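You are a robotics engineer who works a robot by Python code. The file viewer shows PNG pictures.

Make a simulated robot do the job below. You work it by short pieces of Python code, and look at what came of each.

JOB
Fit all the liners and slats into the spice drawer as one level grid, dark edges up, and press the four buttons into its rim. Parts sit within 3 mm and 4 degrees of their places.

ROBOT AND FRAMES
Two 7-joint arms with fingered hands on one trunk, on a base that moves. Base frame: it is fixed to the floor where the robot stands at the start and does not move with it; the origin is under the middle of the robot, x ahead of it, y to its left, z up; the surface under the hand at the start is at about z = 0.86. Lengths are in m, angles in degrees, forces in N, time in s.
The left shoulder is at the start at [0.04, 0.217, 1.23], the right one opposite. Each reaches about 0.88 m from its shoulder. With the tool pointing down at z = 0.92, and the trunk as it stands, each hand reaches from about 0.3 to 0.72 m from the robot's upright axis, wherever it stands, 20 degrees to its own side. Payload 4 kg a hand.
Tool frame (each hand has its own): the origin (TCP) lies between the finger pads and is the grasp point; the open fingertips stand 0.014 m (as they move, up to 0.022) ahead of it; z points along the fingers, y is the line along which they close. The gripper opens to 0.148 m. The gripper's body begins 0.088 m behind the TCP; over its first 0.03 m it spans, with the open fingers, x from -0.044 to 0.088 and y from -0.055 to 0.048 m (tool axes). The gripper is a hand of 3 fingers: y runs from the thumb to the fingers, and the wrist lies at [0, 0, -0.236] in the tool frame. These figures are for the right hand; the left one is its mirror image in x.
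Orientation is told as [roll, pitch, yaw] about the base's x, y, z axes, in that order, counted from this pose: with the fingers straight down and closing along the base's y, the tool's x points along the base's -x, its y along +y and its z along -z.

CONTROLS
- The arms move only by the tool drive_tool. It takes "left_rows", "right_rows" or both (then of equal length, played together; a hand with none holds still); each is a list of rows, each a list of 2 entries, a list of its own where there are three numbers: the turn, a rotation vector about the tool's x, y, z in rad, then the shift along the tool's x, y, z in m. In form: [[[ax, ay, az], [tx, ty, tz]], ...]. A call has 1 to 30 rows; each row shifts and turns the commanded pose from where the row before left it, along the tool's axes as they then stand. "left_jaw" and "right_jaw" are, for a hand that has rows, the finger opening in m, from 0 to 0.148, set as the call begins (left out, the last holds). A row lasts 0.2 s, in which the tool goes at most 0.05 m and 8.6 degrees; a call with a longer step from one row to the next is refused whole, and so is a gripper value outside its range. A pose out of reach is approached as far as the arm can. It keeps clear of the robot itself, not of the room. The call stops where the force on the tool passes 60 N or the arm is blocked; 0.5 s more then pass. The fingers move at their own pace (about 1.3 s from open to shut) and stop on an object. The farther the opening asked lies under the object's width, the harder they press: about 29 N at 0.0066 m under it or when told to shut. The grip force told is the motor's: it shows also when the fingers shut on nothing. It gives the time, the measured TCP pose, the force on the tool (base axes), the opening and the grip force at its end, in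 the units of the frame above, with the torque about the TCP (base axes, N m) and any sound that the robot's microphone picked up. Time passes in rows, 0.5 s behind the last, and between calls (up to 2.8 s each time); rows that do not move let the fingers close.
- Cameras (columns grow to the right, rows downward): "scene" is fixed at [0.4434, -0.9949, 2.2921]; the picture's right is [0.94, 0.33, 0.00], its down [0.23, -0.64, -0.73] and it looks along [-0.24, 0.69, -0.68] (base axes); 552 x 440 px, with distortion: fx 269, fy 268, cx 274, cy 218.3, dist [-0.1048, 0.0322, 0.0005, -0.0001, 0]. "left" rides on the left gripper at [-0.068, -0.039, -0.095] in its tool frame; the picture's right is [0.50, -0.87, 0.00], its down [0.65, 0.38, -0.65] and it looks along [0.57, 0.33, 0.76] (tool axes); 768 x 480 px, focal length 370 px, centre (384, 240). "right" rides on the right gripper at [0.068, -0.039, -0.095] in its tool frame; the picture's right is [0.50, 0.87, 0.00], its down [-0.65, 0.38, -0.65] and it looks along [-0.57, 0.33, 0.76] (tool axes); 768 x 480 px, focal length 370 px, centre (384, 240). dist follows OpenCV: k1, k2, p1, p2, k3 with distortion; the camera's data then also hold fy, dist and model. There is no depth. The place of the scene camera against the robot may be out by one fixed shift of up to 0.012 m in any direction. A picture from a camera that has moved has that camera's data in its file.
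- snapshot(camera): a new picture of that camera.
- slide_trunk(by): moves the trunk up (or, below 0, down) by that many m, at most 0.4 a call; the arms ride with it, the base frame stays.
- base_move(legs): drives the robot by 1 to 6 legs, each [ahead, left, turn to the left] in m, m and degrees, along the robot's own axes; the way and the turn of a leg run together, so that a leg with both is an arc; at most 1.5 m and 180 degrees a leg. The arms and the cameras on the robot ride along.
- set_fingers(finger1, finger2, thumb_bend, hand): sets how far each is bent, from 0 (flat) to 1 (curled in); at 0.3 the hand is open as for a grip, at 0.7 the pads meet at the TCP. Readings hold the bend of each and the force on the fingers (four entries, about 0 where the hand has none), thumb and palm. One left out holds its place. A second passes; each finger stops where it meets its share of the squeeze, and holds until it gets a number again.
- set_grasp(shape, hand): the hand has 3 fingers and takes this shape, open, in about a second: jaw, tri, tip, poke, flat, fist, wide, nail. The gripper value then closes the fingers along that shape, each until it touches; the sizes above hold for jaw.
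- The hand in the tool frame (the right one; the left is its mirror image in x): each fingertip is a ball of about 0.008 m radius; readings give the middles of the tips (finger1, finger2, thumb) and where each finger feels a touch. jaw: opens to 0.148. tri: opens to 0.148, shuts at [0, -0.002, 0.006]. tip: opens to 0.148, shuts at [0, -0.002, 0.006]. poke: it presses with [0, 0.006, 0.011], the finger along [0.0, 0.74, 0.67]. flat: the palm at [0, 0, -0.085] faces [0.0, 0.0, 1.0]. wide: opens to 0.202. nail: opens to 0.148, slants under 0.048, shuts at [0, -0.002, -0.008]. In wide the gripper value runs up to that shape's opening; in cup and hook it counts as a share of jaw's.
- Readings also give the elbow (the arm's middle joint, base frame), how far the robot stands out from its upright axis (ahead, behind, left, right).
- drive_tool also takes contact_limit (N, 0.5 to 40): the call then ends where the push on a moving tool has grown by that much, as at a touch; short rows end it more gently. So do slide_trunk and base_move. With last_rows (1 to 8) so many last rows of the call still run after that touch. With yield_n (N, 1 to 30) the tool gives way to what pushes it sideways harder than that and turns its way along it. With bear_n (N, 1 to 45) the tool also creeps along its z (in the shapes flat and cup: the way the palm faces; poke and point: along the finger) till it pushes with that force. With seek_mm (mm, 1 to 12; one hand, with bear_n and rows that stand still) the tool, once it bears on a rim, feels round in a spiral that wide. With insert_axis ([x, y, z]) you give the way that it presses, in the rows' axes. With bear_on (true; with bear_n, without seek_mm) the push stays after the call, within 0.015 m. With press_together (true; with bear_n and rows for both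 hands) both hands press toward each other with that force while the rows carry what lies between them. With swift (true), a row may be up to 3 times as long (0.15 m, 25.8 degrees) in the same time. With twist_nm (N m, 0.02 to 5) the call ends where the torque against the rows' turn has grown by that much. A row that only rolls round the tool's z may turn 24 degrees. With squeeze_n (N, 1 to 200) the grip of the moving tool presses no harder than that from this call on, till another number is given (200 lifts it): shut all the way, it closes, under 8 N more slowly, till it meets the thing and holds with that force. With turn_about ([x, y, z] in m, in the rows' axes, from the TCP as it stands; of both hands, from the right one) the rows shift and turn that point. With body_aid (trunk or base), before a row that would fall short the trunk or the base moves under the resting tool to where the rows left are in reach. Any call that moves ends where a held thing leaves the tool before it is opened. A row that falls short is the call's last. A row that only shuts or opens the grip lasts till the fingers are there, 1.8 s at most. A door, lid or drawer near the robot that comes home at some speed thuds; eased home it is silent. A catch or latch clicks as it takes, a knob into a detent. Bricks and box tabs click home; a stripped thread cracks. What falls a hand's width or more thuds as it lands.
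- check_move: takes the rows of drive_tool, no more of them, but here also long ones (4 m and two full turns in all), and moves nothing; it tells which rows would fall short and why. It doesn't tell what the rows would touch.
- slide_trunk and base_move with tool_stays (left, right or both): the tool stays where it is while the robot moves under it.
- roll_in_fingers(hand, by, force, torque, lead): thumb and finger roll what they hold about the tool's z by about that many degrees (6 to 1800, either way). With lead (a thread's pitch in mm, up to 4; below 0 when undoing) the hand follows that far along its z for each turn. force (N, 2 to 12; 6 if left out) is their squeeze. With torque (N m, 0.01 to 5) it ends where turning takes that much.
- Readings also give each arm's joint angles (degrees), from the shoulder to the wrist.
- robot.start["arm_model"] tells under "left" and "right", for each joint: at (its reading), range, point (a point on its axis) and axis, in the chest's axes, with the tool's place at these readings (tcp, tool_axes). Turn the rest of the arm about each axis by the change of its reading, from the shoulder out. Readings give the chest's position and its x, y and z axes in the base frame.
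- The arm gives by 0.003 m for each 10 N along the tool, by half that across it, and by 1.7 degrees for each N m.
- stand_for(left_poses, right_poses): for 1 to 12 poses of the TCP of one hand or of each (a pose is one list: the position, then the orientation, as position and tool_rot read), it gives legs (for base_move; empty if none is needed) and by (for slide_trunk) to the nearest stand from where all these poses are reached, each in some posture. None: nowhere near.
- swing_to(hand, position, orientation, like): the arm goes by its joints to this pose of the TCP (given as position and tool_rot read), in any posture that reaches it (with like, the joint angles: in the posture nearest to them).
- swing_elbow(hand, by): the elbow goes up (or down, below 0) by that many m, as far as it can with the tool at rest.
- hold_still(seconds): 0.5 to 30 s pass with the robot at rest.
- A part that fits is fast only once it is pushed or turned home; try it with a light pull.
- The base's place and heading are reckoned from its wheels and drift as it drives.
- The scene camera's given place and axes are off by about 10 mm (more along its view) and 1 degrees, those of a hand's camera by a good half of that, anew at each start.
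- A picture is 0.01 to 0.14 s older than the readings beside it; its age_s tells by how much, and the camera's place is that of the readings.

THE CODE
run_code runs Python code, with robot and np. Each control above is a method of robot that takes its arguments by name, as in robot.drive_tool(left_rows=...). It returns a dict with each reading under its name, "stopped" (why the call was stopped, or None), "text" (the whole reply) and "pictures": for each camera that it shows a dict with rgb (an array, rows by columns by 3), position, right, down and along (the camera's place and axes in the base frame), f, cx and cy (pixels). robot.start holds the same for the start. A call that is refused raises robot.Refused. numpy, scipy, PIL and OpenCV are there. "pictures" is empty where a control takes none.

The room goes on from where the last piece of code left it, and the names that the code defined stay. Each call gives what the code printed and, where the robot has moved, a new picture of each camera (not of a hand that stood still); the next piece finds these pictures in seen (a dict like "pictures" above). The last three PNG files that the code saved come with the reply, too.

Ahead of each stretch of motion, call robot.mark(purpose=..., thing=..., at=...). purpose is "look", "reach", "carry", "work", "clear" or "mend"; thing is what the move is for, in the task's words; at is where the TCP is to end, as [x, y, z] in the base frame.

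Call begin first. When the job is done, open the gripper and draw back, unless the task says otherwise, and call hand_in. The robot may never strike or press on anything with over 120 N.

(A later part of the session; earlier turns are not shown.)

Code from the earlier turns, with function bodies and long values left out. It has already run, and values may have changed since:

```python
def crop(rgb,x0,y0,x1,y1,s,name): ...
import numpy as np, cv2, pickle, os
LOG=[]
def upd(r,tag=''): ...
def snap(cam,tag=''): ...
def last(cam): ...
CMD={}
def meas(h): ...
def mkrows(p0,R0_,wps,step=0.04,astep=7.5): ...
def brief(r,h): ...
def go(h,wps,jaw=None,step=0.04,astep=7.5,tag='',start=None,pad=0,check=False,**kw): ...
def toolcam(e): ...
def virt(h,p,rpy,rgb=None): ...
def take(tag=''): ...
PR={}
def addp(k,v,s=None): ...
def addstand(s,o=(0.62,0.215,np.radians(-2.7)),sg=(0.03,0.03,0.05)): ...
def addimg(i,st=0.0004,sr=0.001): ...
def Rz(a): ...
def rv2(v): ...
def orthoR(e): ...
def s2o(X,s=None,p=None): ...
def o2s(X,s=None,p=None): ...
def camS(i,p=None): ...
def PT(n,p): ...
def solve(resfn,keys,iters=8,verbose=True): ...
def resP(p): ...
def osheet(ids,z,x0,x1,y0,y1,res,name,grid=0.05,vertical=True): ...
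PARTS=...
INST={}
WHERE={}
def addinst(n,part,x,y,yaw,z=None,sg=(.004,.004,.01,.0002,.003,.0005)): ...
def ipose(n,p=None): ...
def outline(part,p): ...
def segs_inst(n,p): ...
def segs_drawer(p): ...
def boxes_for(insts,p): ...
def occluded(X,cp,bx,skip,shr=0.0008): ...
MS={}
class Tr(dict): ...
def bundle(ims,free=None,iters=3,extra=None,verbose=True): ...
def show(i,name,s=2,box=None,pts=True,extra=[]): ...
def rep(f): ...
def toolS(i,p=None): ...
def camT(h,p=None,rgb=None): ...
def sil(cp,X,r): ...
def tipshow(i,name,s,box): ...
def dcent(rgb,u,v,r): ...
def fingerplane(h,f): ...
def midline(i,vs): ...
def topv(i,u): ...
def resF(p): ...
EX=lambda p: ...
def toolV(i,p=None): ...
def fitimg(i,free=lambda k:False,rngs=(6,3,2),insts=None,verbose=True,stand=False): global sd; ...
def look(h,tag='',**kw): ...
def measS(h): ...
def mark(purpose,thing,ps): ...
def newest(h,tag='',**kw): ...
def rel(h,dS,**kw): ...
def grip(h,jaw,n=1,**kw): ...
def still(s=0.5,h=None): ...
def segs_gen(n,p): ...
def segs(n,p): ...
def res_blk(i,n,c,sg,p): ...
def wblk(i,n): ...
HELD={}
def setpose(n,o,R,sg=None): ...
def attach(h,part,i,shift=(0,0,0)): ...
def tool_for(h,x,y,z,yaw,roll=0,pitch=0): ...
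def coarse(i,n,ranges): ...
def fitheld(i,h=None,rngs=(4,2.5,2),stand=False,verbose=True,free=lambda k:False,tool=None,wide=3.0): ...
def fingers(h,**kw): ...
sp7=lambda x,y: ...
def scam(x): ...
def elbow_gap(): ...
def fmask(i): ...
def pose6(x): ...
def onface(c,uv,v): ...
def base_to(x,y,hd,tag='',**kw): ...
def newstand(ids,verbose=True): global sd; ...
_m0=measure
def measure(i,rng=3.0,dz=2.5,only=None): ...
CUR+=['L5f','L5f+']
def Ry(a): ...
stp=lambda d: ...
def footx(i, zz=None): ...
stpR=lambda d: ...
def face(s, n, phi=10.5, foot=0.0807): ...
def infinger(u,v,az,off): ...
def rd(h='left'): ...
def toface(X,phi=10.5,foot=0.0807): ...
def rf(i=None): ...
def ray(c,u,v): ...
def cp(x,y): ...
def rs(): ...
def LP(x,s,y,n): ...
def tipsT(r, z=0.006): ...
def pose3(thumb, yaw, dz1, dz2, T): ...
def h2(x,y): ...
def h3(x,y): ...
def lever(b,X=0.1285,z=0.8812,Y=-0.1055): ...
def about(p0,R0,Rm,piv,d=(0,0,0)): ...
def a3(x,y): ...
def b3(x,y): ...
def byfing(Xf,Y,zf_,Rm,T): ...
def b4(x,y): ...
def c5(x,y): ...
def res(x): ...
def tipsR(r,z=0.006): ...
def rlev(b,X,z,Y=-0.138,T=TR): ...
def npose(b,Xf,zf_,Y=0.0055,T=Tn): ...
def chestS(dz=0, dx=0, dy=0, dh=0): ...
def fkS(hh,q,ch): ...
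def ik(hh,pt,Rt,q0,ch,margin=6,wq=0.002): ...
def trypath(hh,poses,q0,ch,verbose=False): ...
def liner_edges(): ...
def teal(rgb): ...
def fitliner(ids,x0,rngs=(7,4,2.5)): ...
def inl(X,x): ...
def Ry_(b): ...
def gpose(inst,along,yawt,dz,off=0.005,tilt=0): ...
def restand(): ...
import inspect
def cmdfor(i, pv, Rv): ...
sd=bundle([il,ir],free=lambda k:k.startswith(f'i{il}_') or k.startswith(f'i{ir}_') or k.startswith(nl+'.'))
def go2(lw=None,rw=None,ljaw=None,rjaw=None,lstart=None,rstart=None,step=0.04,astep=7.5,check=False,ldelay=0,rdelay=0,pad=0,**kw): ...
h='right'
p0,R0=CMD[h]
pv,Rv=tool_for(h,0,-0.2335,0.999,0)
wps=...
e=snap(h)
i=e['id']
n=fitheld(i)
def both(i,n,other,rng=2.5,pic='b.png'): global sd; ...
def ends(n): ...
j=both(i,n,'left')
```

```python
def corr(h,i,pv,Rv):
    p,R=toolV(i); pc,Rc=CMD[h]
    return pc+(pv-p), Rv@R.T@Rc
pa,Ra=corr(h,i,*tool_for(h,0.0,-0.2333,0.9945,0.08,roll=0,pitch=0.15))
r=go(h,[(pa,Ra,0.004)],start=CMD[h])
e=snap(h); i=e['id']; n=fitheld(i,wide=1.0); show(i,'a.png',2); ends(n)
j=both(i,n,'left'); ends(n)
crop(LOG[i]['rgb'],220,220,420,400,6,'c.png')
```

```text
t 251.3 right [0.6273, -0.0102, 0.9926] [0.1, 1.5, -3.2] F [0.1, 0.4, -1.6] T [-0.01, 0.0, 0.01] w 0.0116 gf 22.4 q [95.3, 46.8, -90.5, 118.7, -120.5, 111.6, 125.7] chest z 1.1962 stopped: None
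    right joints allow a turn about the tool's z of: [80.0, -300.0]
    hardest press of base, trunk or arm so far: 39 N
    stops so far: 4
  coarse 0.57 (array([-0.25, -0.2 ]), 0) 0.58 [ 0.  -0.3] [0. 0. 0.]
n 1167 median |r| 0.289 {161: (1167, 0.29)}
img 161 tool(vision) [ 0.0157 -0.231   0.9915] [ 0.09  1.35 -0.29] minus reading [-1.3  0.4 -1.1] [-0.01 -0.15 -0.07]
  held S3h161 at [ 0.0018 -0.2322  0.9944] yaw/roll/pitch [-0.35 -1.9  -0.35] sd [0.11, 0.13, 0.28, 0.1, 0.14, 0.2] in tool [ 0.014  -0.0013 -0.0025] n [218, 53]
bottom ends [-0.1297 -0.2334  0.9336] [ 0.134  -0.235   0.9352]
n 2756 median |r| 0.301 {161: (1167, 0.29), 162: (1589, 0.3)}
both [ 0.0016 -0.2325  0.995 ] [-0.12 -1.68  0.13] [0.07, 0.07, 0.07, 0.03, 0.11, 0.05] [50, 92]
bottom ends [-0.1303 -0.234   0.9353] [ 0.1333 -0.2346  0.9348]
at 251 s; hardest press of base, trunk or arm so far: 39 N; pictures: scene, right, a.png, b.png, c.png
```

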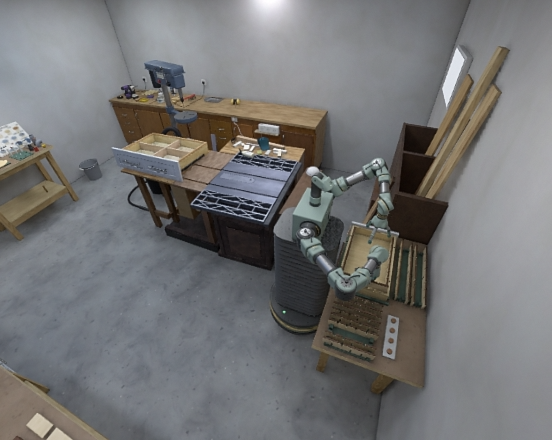

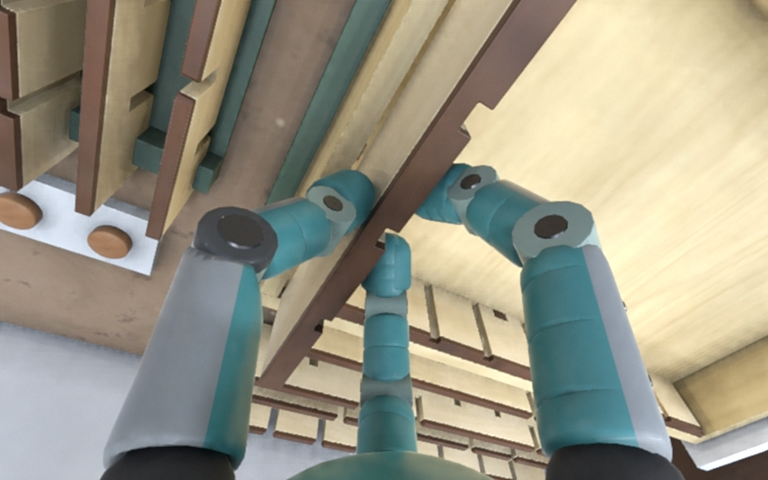

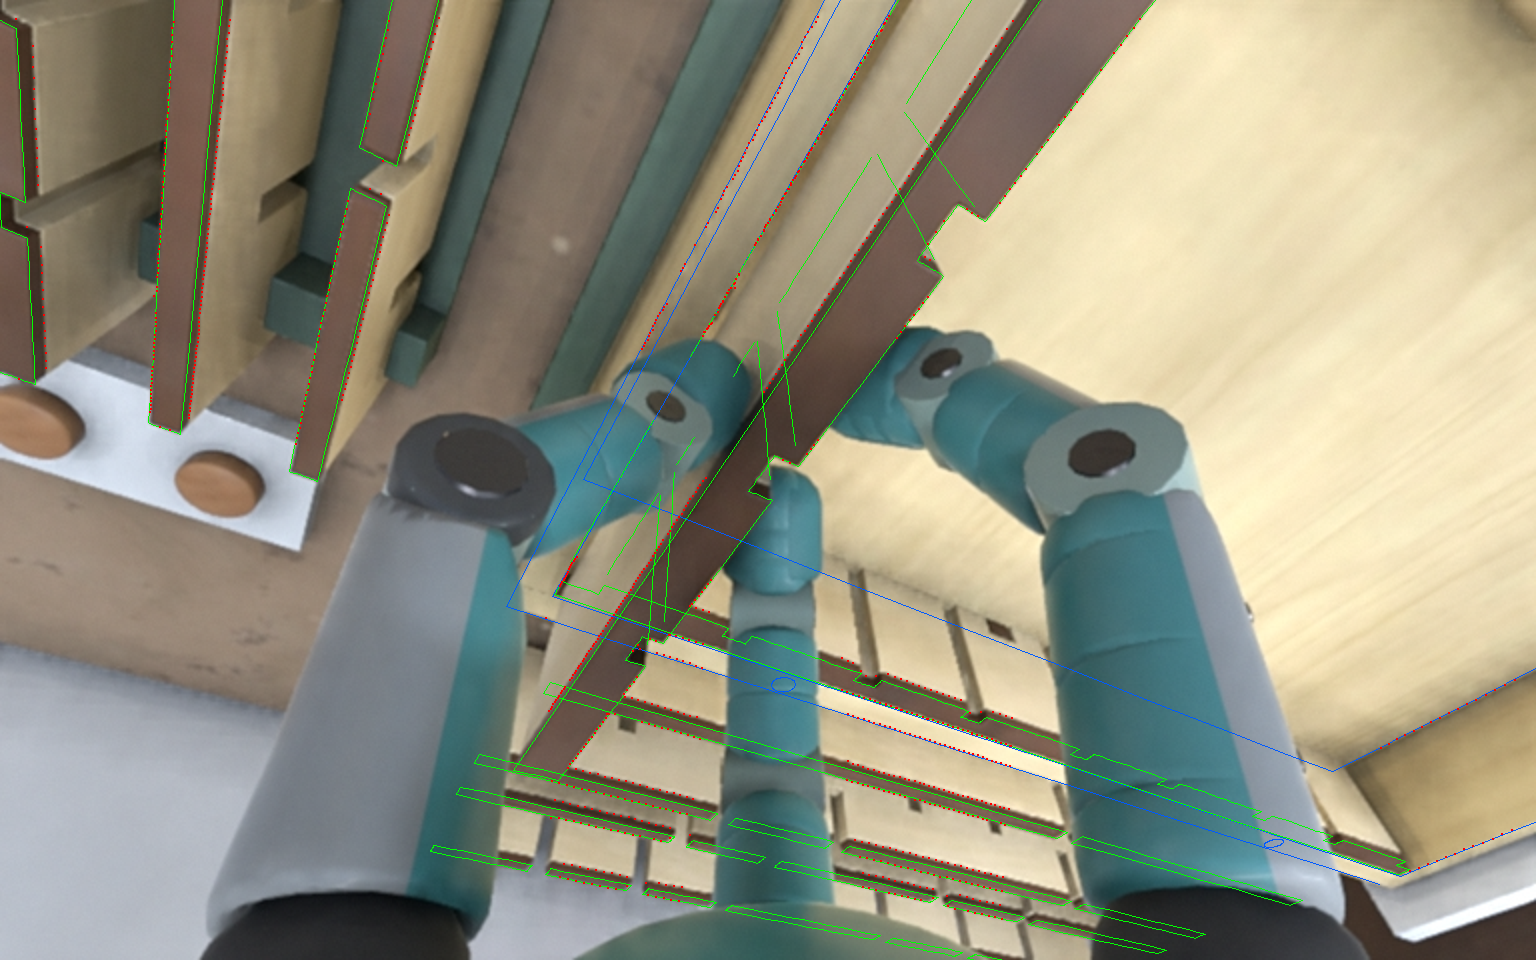

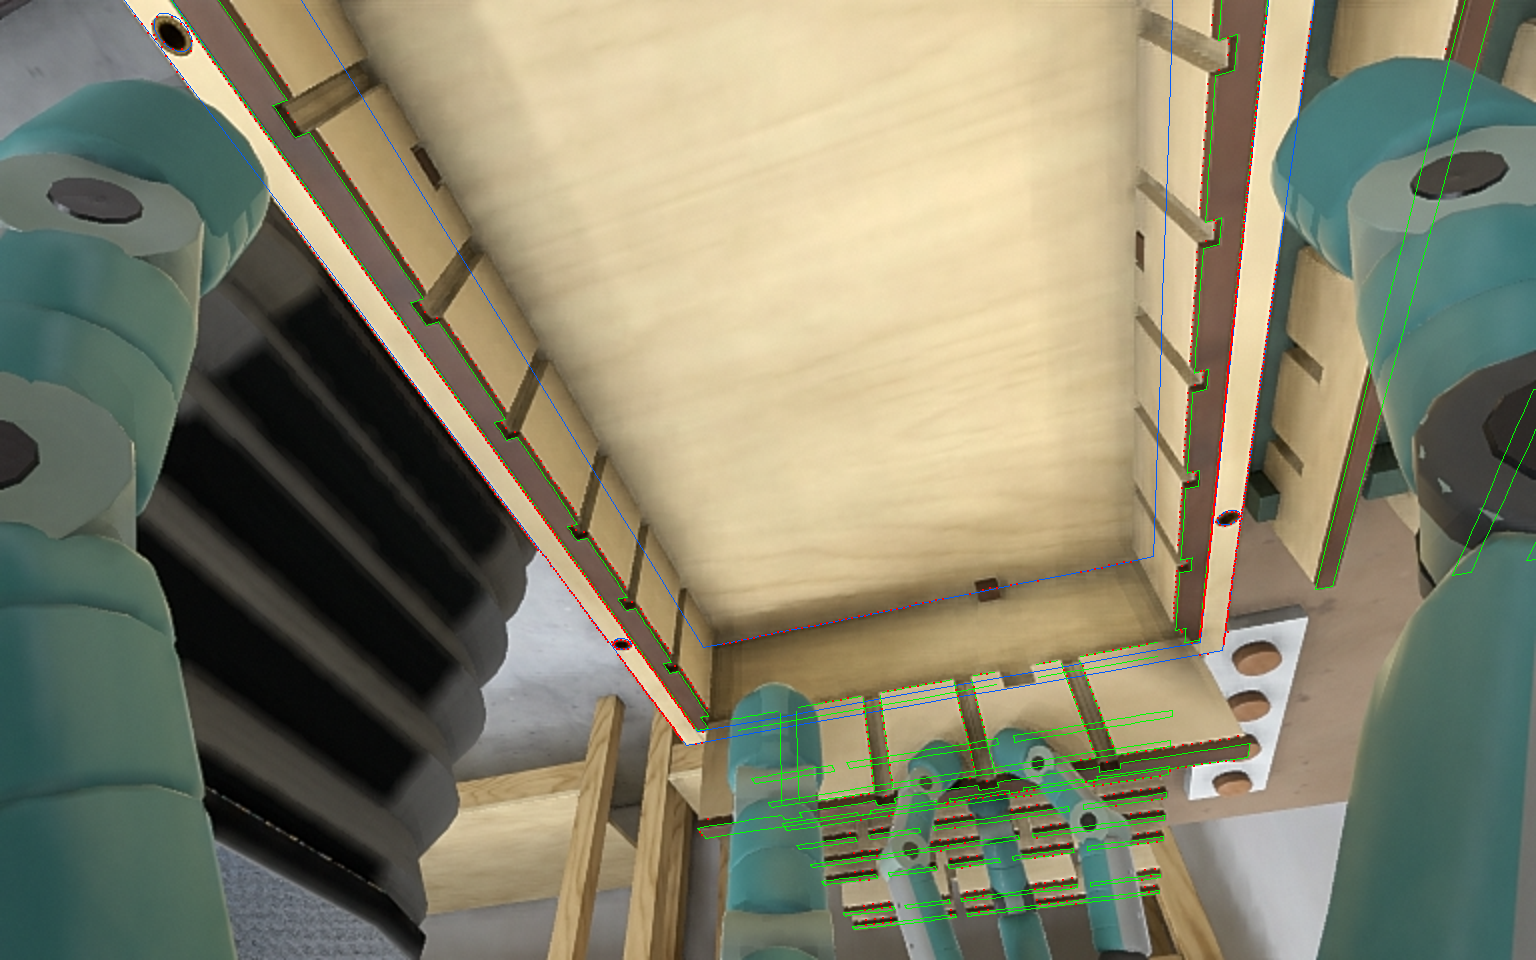

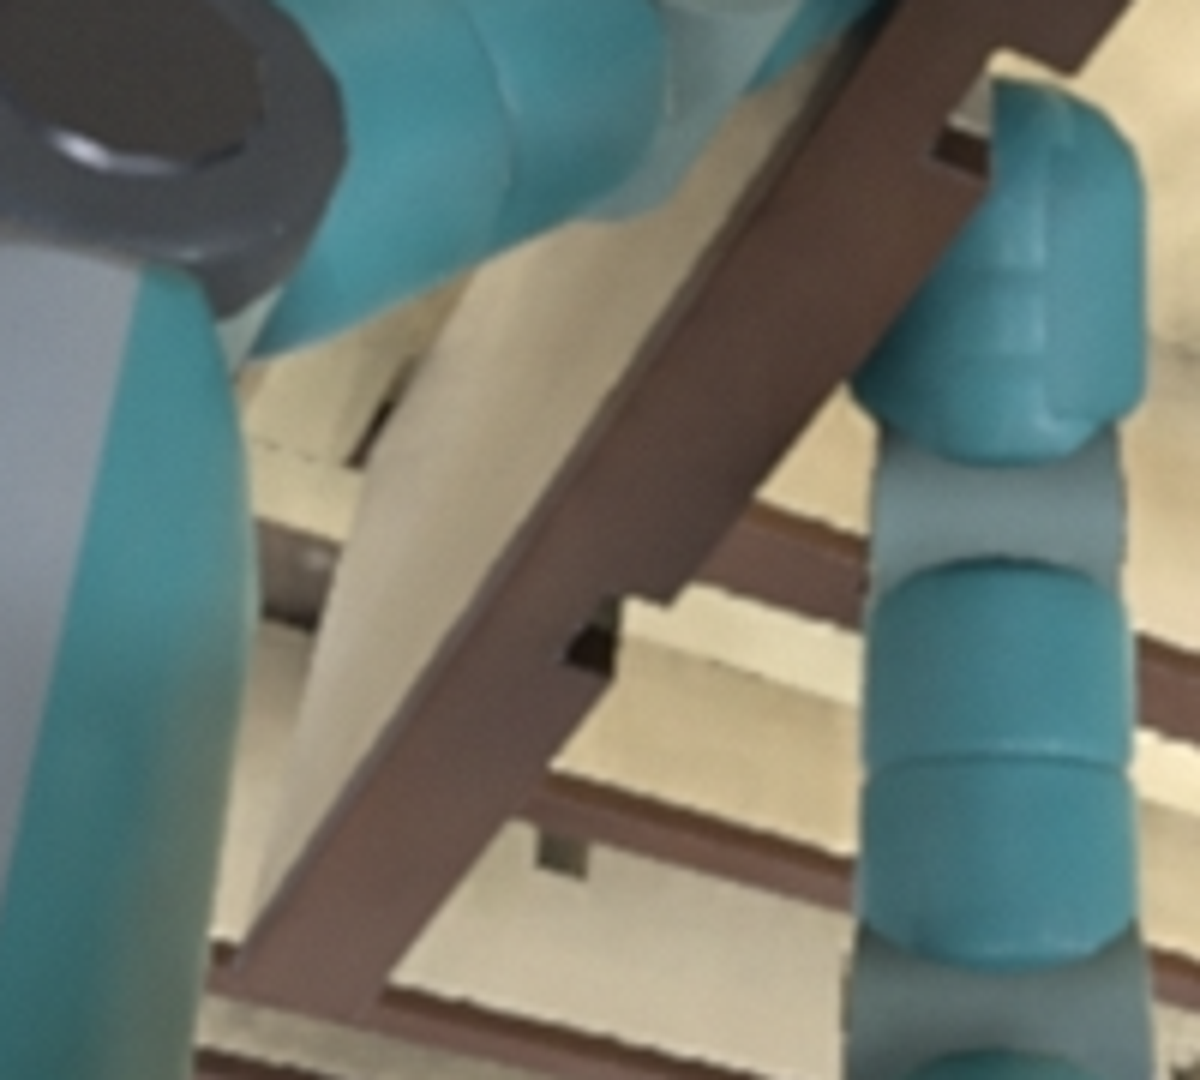

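```python
def refit(i,h=None,rngs=(2.5,1.5,1.2),sg=(.001,.001,.006,.001,.008,.006),verbose=True):
    # held part assumed (nearly) unchanged in the hand
    global sd
    h=h or LOG[i]['cam']; part,d,Q=HELD[h]; n=f'{part}h{i}'; INST[n]=part
    if f'i{i}_tx' not in PR: addimg(i,0.0007,0.0014)
    for q in (6,3):
        p,R=toolV(i); setpose(n,p+R@d,R@Q,sg); WHERE[i]=CUR+[n]
        MS[i]=measure(i,q,only=['D']+CUR); bundle([i],free=lambda k:k.startswith(f'i{i}_'),verbose=False)
    p,R=toolV(i); setpose(n,p+R@d,R@Q,sg)
    for k,rng in enumerate(rngs):
        fitimg(i,free=lambda k:k.startswith(n+'.'),rngs=(rng,),insts=CUR+[n]+([n+'+'] if k>0 else []),verbose=verbose and k==len(rngs)-1)
    o,Q2=ipose(n); p,R=toolV(i); HELD[h]=(part,R.T@(o-p),R.T@Q2)
    if verbose: print('  held',n,'at',np.round(o,4),'yaw/roll/pitch',np.round(np.degrees([PR[n+'.yaw'],PR[n+'.roll'],PR[n+'.pitch']]),2),'in tool',np.round(HELD[h][1],4),'n',[len(MS[i].get(q,[])) for q in (n,n+'+')])
    return n
o,Q=ipose('S3h159'); p,R=toolV(159); HELD[h]=('S3',R.T@(o-p),R.T@Q)
n=refit(i); ends(n); show(i,'a.png',4,box=(230,0,560,400))
j=both(i,n,'left',rng=2.0,pic=None); ends(n); show(j,'b.png',5,box=(330,300,650,440))
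```

```text
n 1064 median |r| 0.265 {161: (1064, 0.27)}
img 161 tool(vision) [ 0.0157 -0.2309  0.9916] [ 0.09  1.35 -0.31] minus reading [-1.3  0.5 -1. ] [-0.01 -0.15 -0.09]
  held S3h161 at [ 0.0017 -0.2322  0.9943] yaw/roll/pitch [-0.32  0.63 -0.22] in tool [ 0.014  -0.0014 -0.0024] n [154, 45]
bottom ends [-0.1299 -0.2308  0.9338] [ 0.1338 -0.2323  0.9348]
n 2646 median |r| 0.300 {161: (1064, 0.28), 163: (1582, 0.31)}
both [ 0.0016 -0.2325  0.995 ] [-0.17  0.61  0.12] [0.07, 0.07, 0.08, 0.03, 0.12, 0.05] [48, 93]
bottom ends [-0.1304 -0.2315  0.9352] [ 0.1333 -0.2322  0.9347]
at 251 s; hardest press of base, trunk or arm so far: 39 N; pictures: a.png, b.png
```

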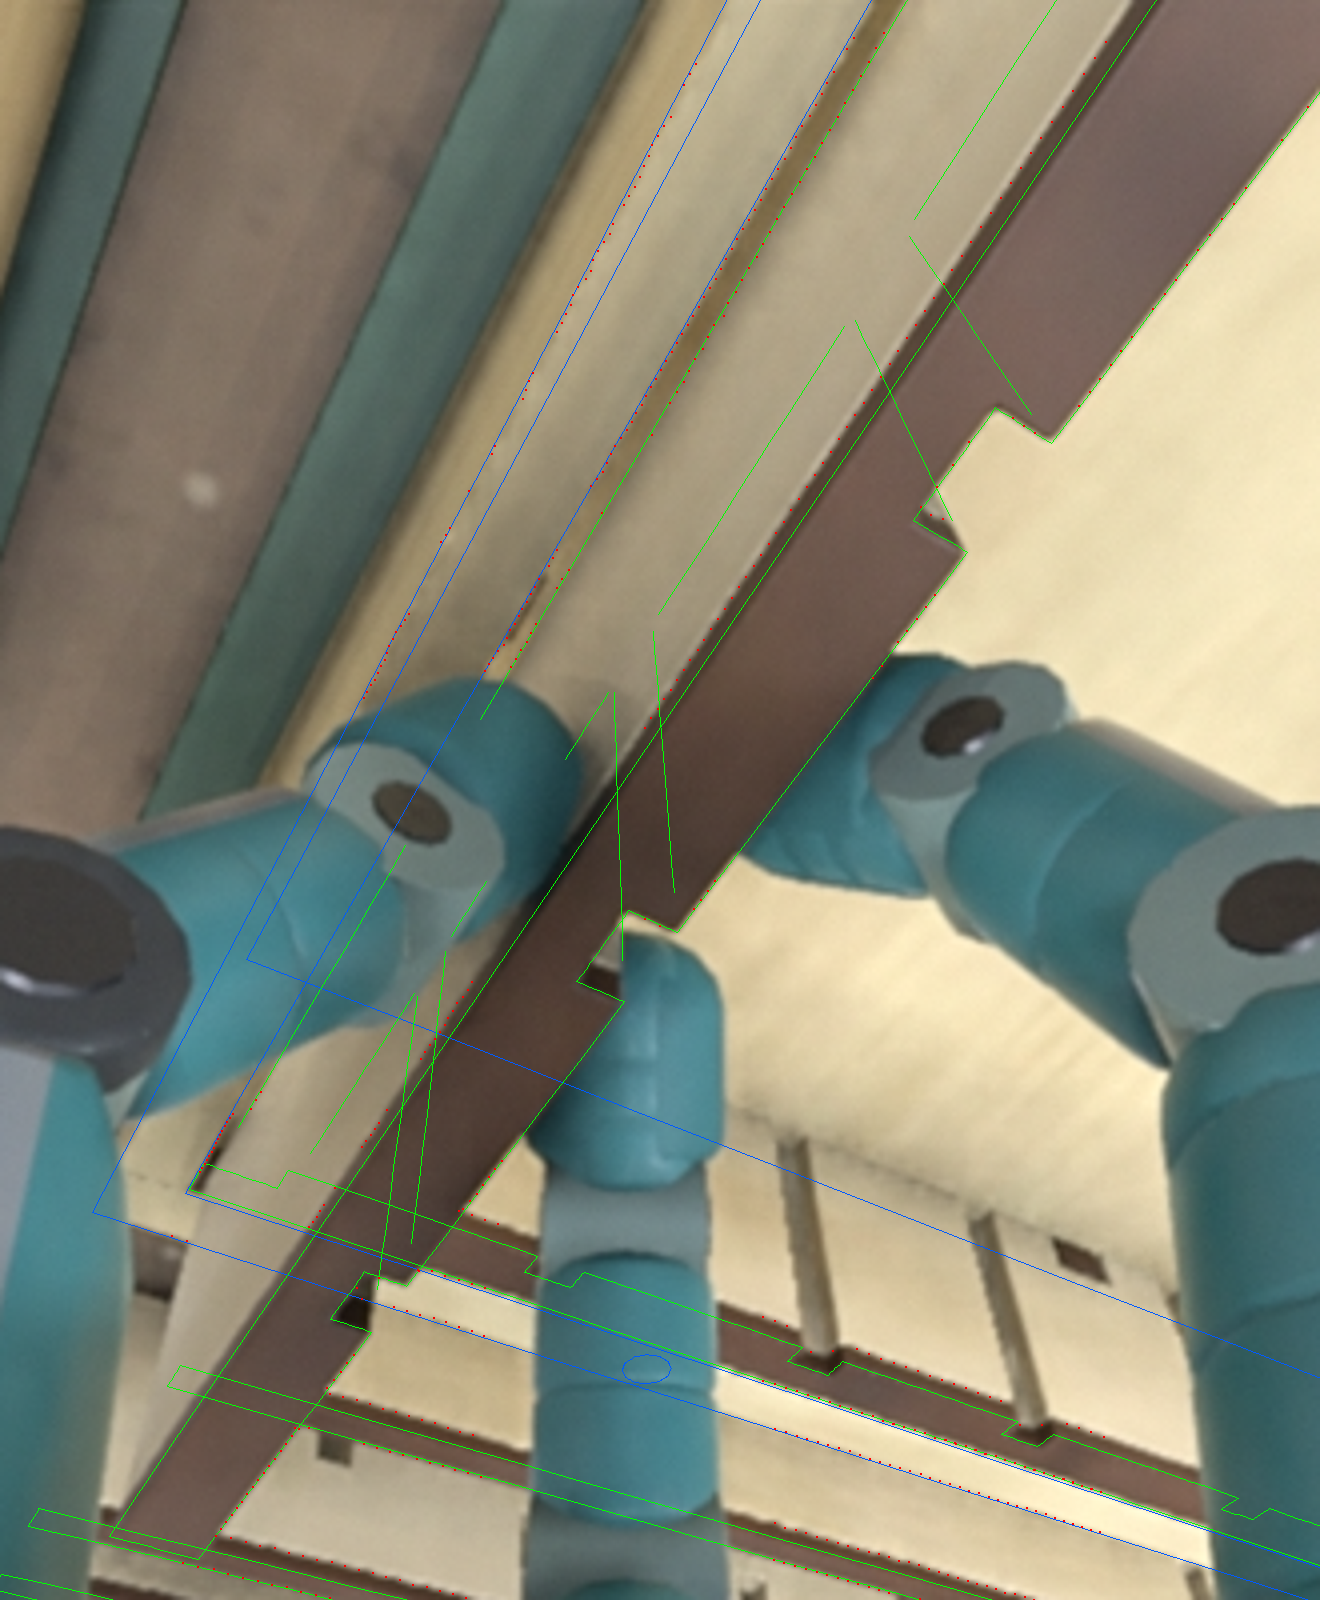

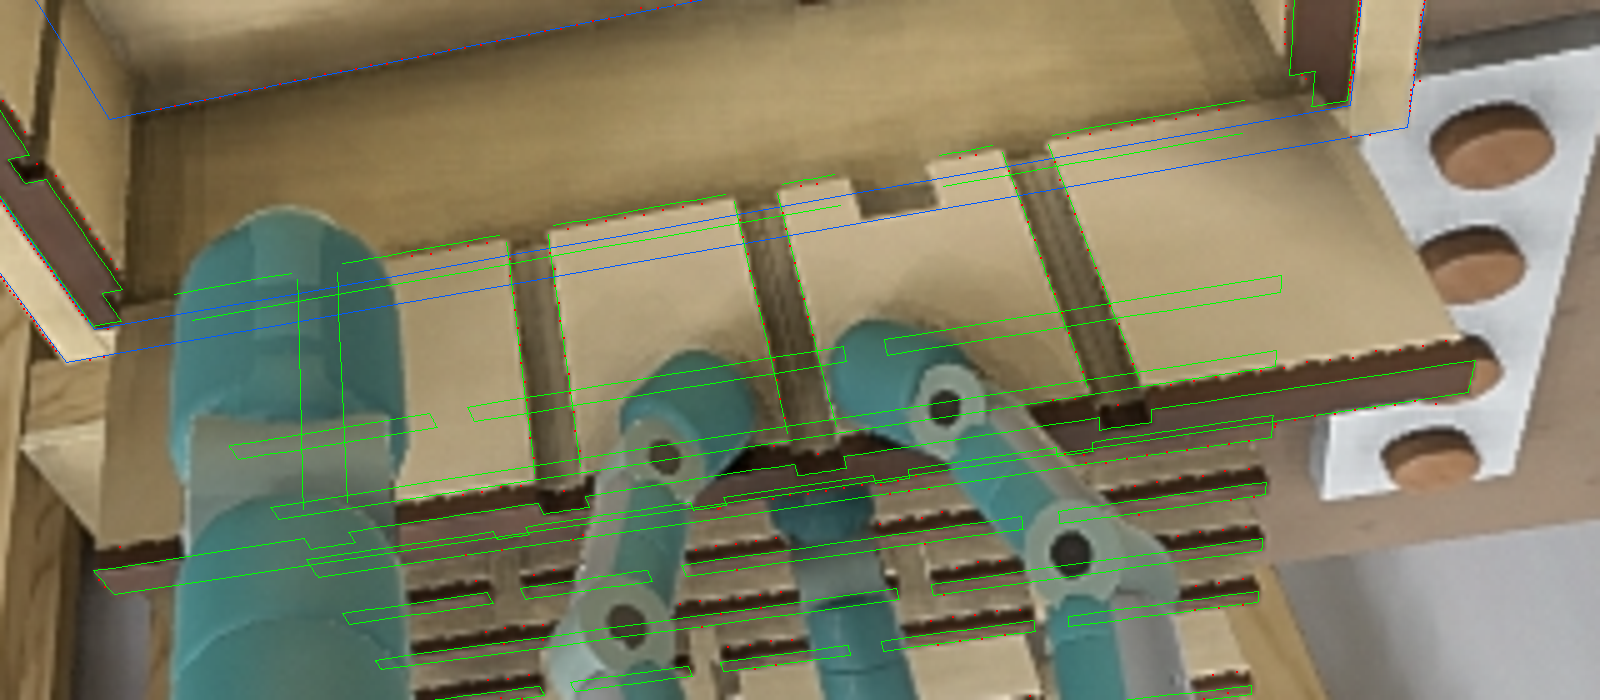

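```python
pa,Ra=corr(h,i,*tool_for(h,0.0005,-0.2334,0.9935,0.05,roll=0.3,pitch=0.0))
r=go(h,[(pa,Ra,0.002),(pa+[0,0,-0.012],Ra,0.002)],start=CMD[h],contact_limit=3)
rd(h)
e=snap(h); i=e['id']; n=refit(i); ends(n); show(i,'a.png',2)
j=both(i,n,'left',rng=2.0,pic=None); ends(n); show(j,'b.png',5,box=(330,300,650,440))
```

```text
t 253.5 right [0.6242, -0.009, 0.9783] [-0.2, 1.3, -3.4] F [0.5, -0.8, -1.5] T [-0.01, -0.02, 0.01] w 0.0116 gf 22.1 q [95.3, 46.7, -92.7, 119.2, -120.6, 109.3, 127.5] chest z 1.1942 stopped: None
    right joints allow a turn about the tool's z of: [80.0, -300.0]
    hardest press of base, trunk or arm so far: 39 N
    stops so far: 4
tips [[0.0152, 0.01, 0.0064], [-0.0153, 0.0101, 0.0056], [-0.0003, -0.0124, 0.0075]] w 0.0116 ff [11.1, 11.2, 0.0, 0.0, 22.2, 0.0] bend [0.64, 0.65, 0.69]
right_touch: [[0.015, 0.0038, 0.0053], [-0.0147, 0.0049, 0.006], [0.0, -0.0066, 0.0068]]
n 1067 median |r| 0.250 {164: (1067, 0.25)}
img 164 tool(vision) [ 0.0142 -0.2311  0.9793] [-0.35  1.27 -0.4 ] minus reading [ 0.4 -0.8  1. ] [-0.15 -0.03  0.02]
  held S3h164 at [ 3.000e-04 -2.324e-01  9.819e-01] yaw/roll/pitch [-0.41  0.81 -0.36] in tool [ 0.014  -0.0014 -0.0022] n [150, 55]
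bottom ends [-0.1311 -0.2306  0.921 ] [ 0.1325 -0.2325  0.9227]
n 2666 median |r| 0.315 {164: (1067, 0.29), 165: (1599, 0.33)}
both [ 1.000e-04 -2.327e-01  9.827e-01] [-0.24  0.84  0.03] [0.07, 0.07, 0.07, 0.03, 0.13, 0.05] [55, 94]
bottom ends [-0.1318 -0.2312  0.9228] [ 0.1319 -0.2324  0.9226]
at 254 s; hardest press of base, trunk or arm so far: 39 N; pictures: scene, right, a.png, b.png
```

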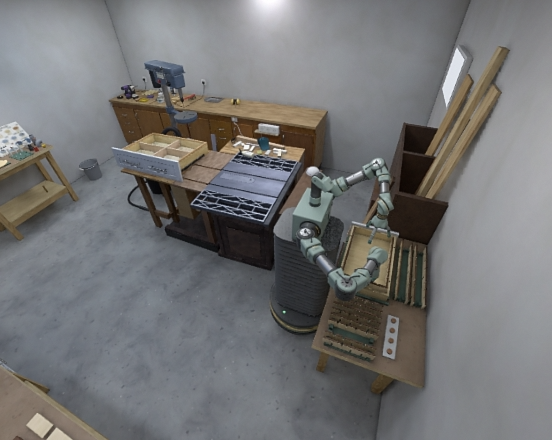

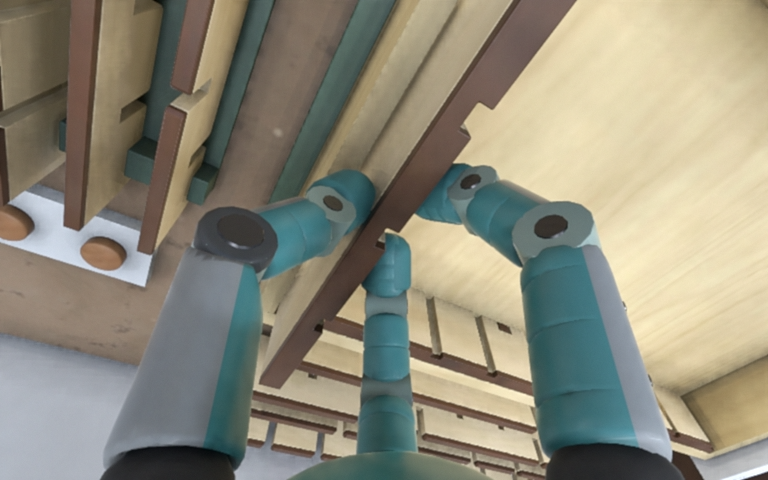

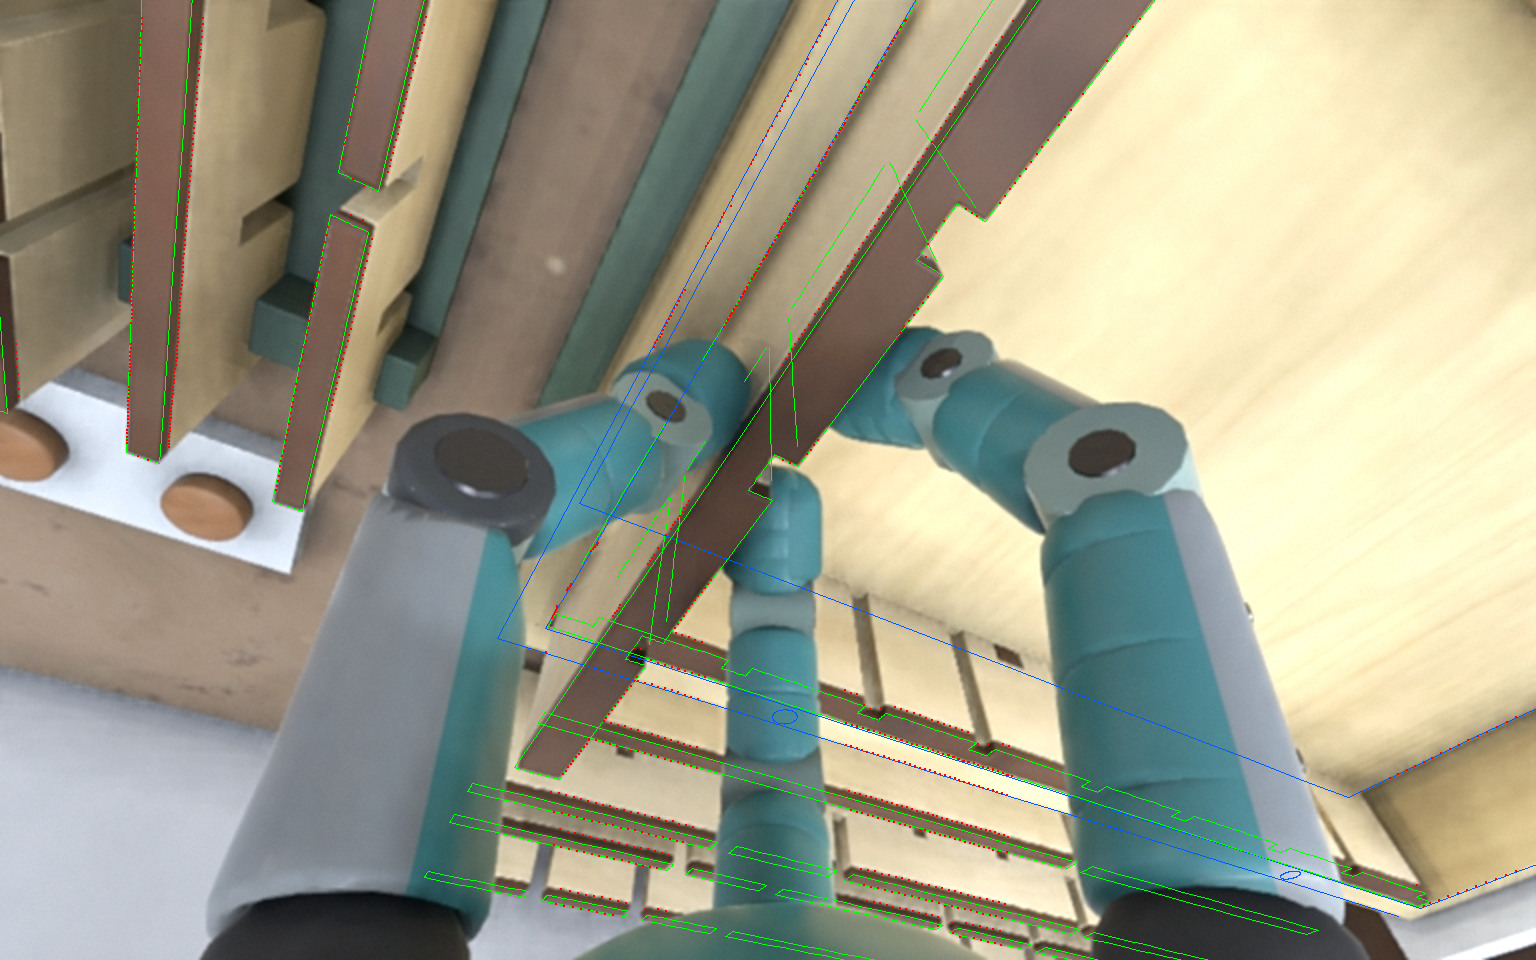

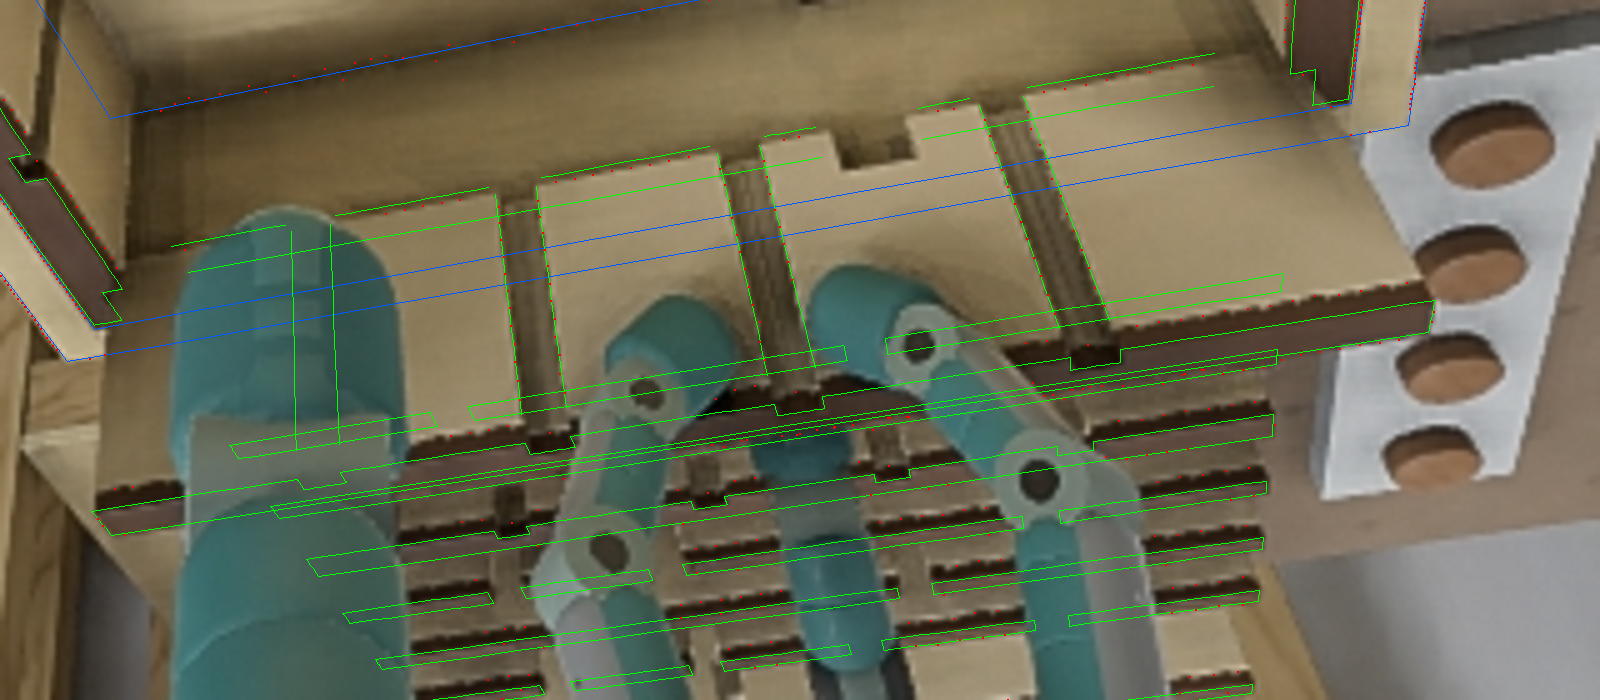

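```python
pa,Ra=corr(h,i,*tool_for(h,0.0002,-0.2335,0.979,0.05,roll=0.2,pitch=0.0))
r=go(h,[(pa,Ra,0.004),(pa+[0,0,-0.0255],Ra,0.005)],start=CMD[h],contact_limit=5)
rd(h)
e=snap(h); i=e['id']; n=refit(i); ends(n); show(i,'a.png',2)
```

```text
t 255.4 right [0.6245, -0.0105, 0.9504] [-1.3, 0.9, -2.8] F [0.0, -1.9, 0.2] T [-0.01, -0.02, -0.02] w 0.0124 gf 18.7 q [92.2, 46.3, -94.2, 119.5, -123.8, 107.1, 128.6] chest z 1.1942 stopped: None
    right joints allow a turn about the tool's z of: [70.0, -310.0]
    hardest press of base, trunk or arm so far: 39 N
    stops so far: 4
tips [[0.015, 0.0119, 0.0055], [-0.0162, 0.0124, 0.0072], [-0.0001, -0.0101, 0.0067]] w 0.0124 ff [8.6, 9.0, 0.0, 0.0, 18.5, 0.0] bend [0.64, 0.63, 0.7]
right_touch: [[0.015, 0.0064, 0.0056], [-0.0154, 0.0056, 0.0066], [0.0003, -0.0058, 0.0072]]
n 1028 median |r| 0.240 {166: (1028, 0.24)}
img 166 tool(vision) [ 0.0149 -0.2324  0.9505] [-1.17  0.91  0.11] minus reading [ 0.6 -0.6  0.1] [ 0.13  0.01 -0.07]
  held S3h166 at [ 0.0014 -0.2315  0.9523] yaw/roll/pitch [-0.54  0.03  0.25] in tool [ 0.0135  0.0009 -0.0016] n [178, 0]
bottom ends [-0.1307 -0.2302  0.8929] [ 0.1329 -0.2327  0.8918]
at 255 s; hardest press of base, trunk or arm so far: 39 N; pictures: scene, right, a.png
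```

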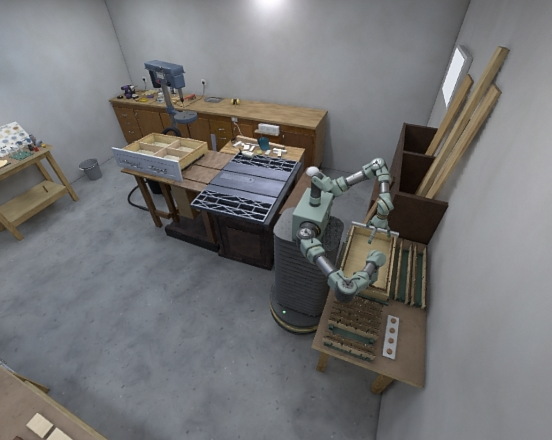

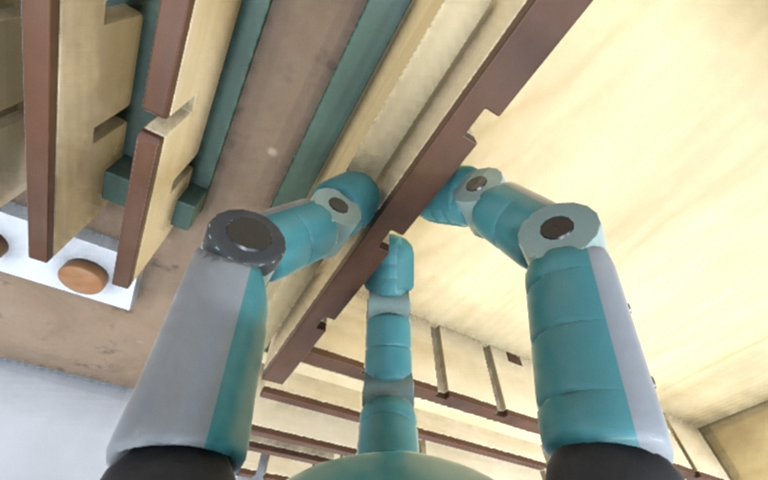

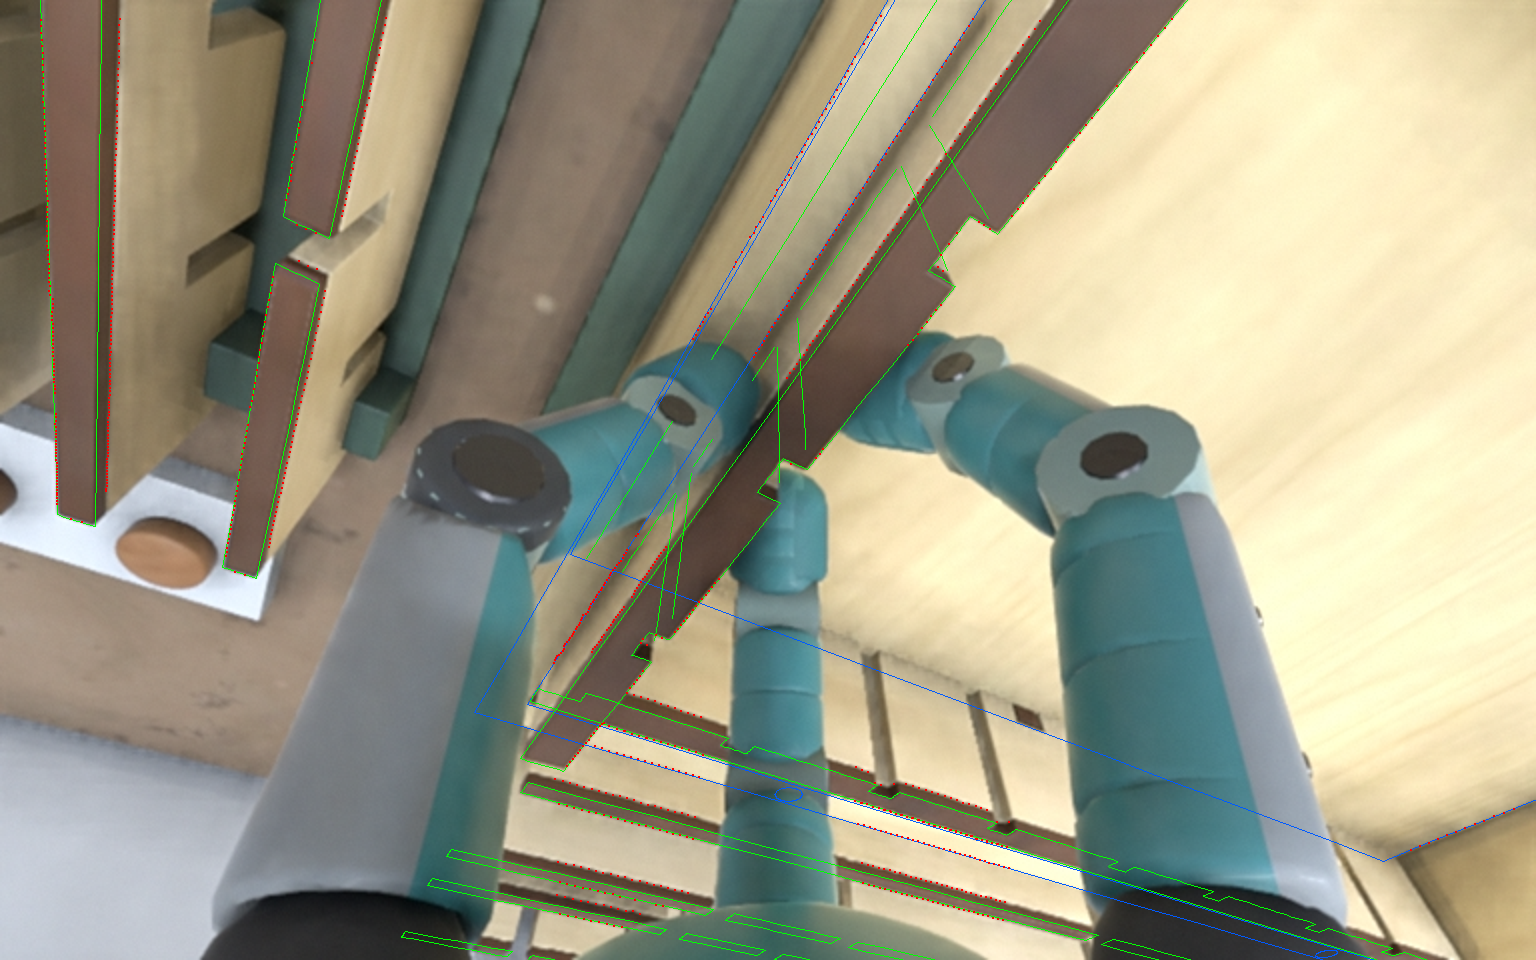

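```python
j=both(i,n,'left',rng=2.5,pic=None); ends(n); show(j,'b.png',5,box=(330,280,650,420))
crop(LOG[j]['rgb'],330,280,650,420,5,'a.png'); crop(LOG[i]['rgb'],230,280,350,400,8,'c.png')
```

```text
n 2664 median |r| 0.293 {166: (1028, 0.27), 167: (1636, 0.31)}
both [ 9.000e-04 -2.321e-01  9.538e-01] [-0.2  -1.78  0.95] [0.07, 0.06, 0.07, 0.03, 0.27, 0.04] [66, 100]
bottom ends [-0.1319 -0.2335  0.8961] [ 0.1318 -0.2344  0.8917]
at 255 s; hardest press of base, trunk or arm so far: 39 N; pictures: b.png, a.png, c.png
```

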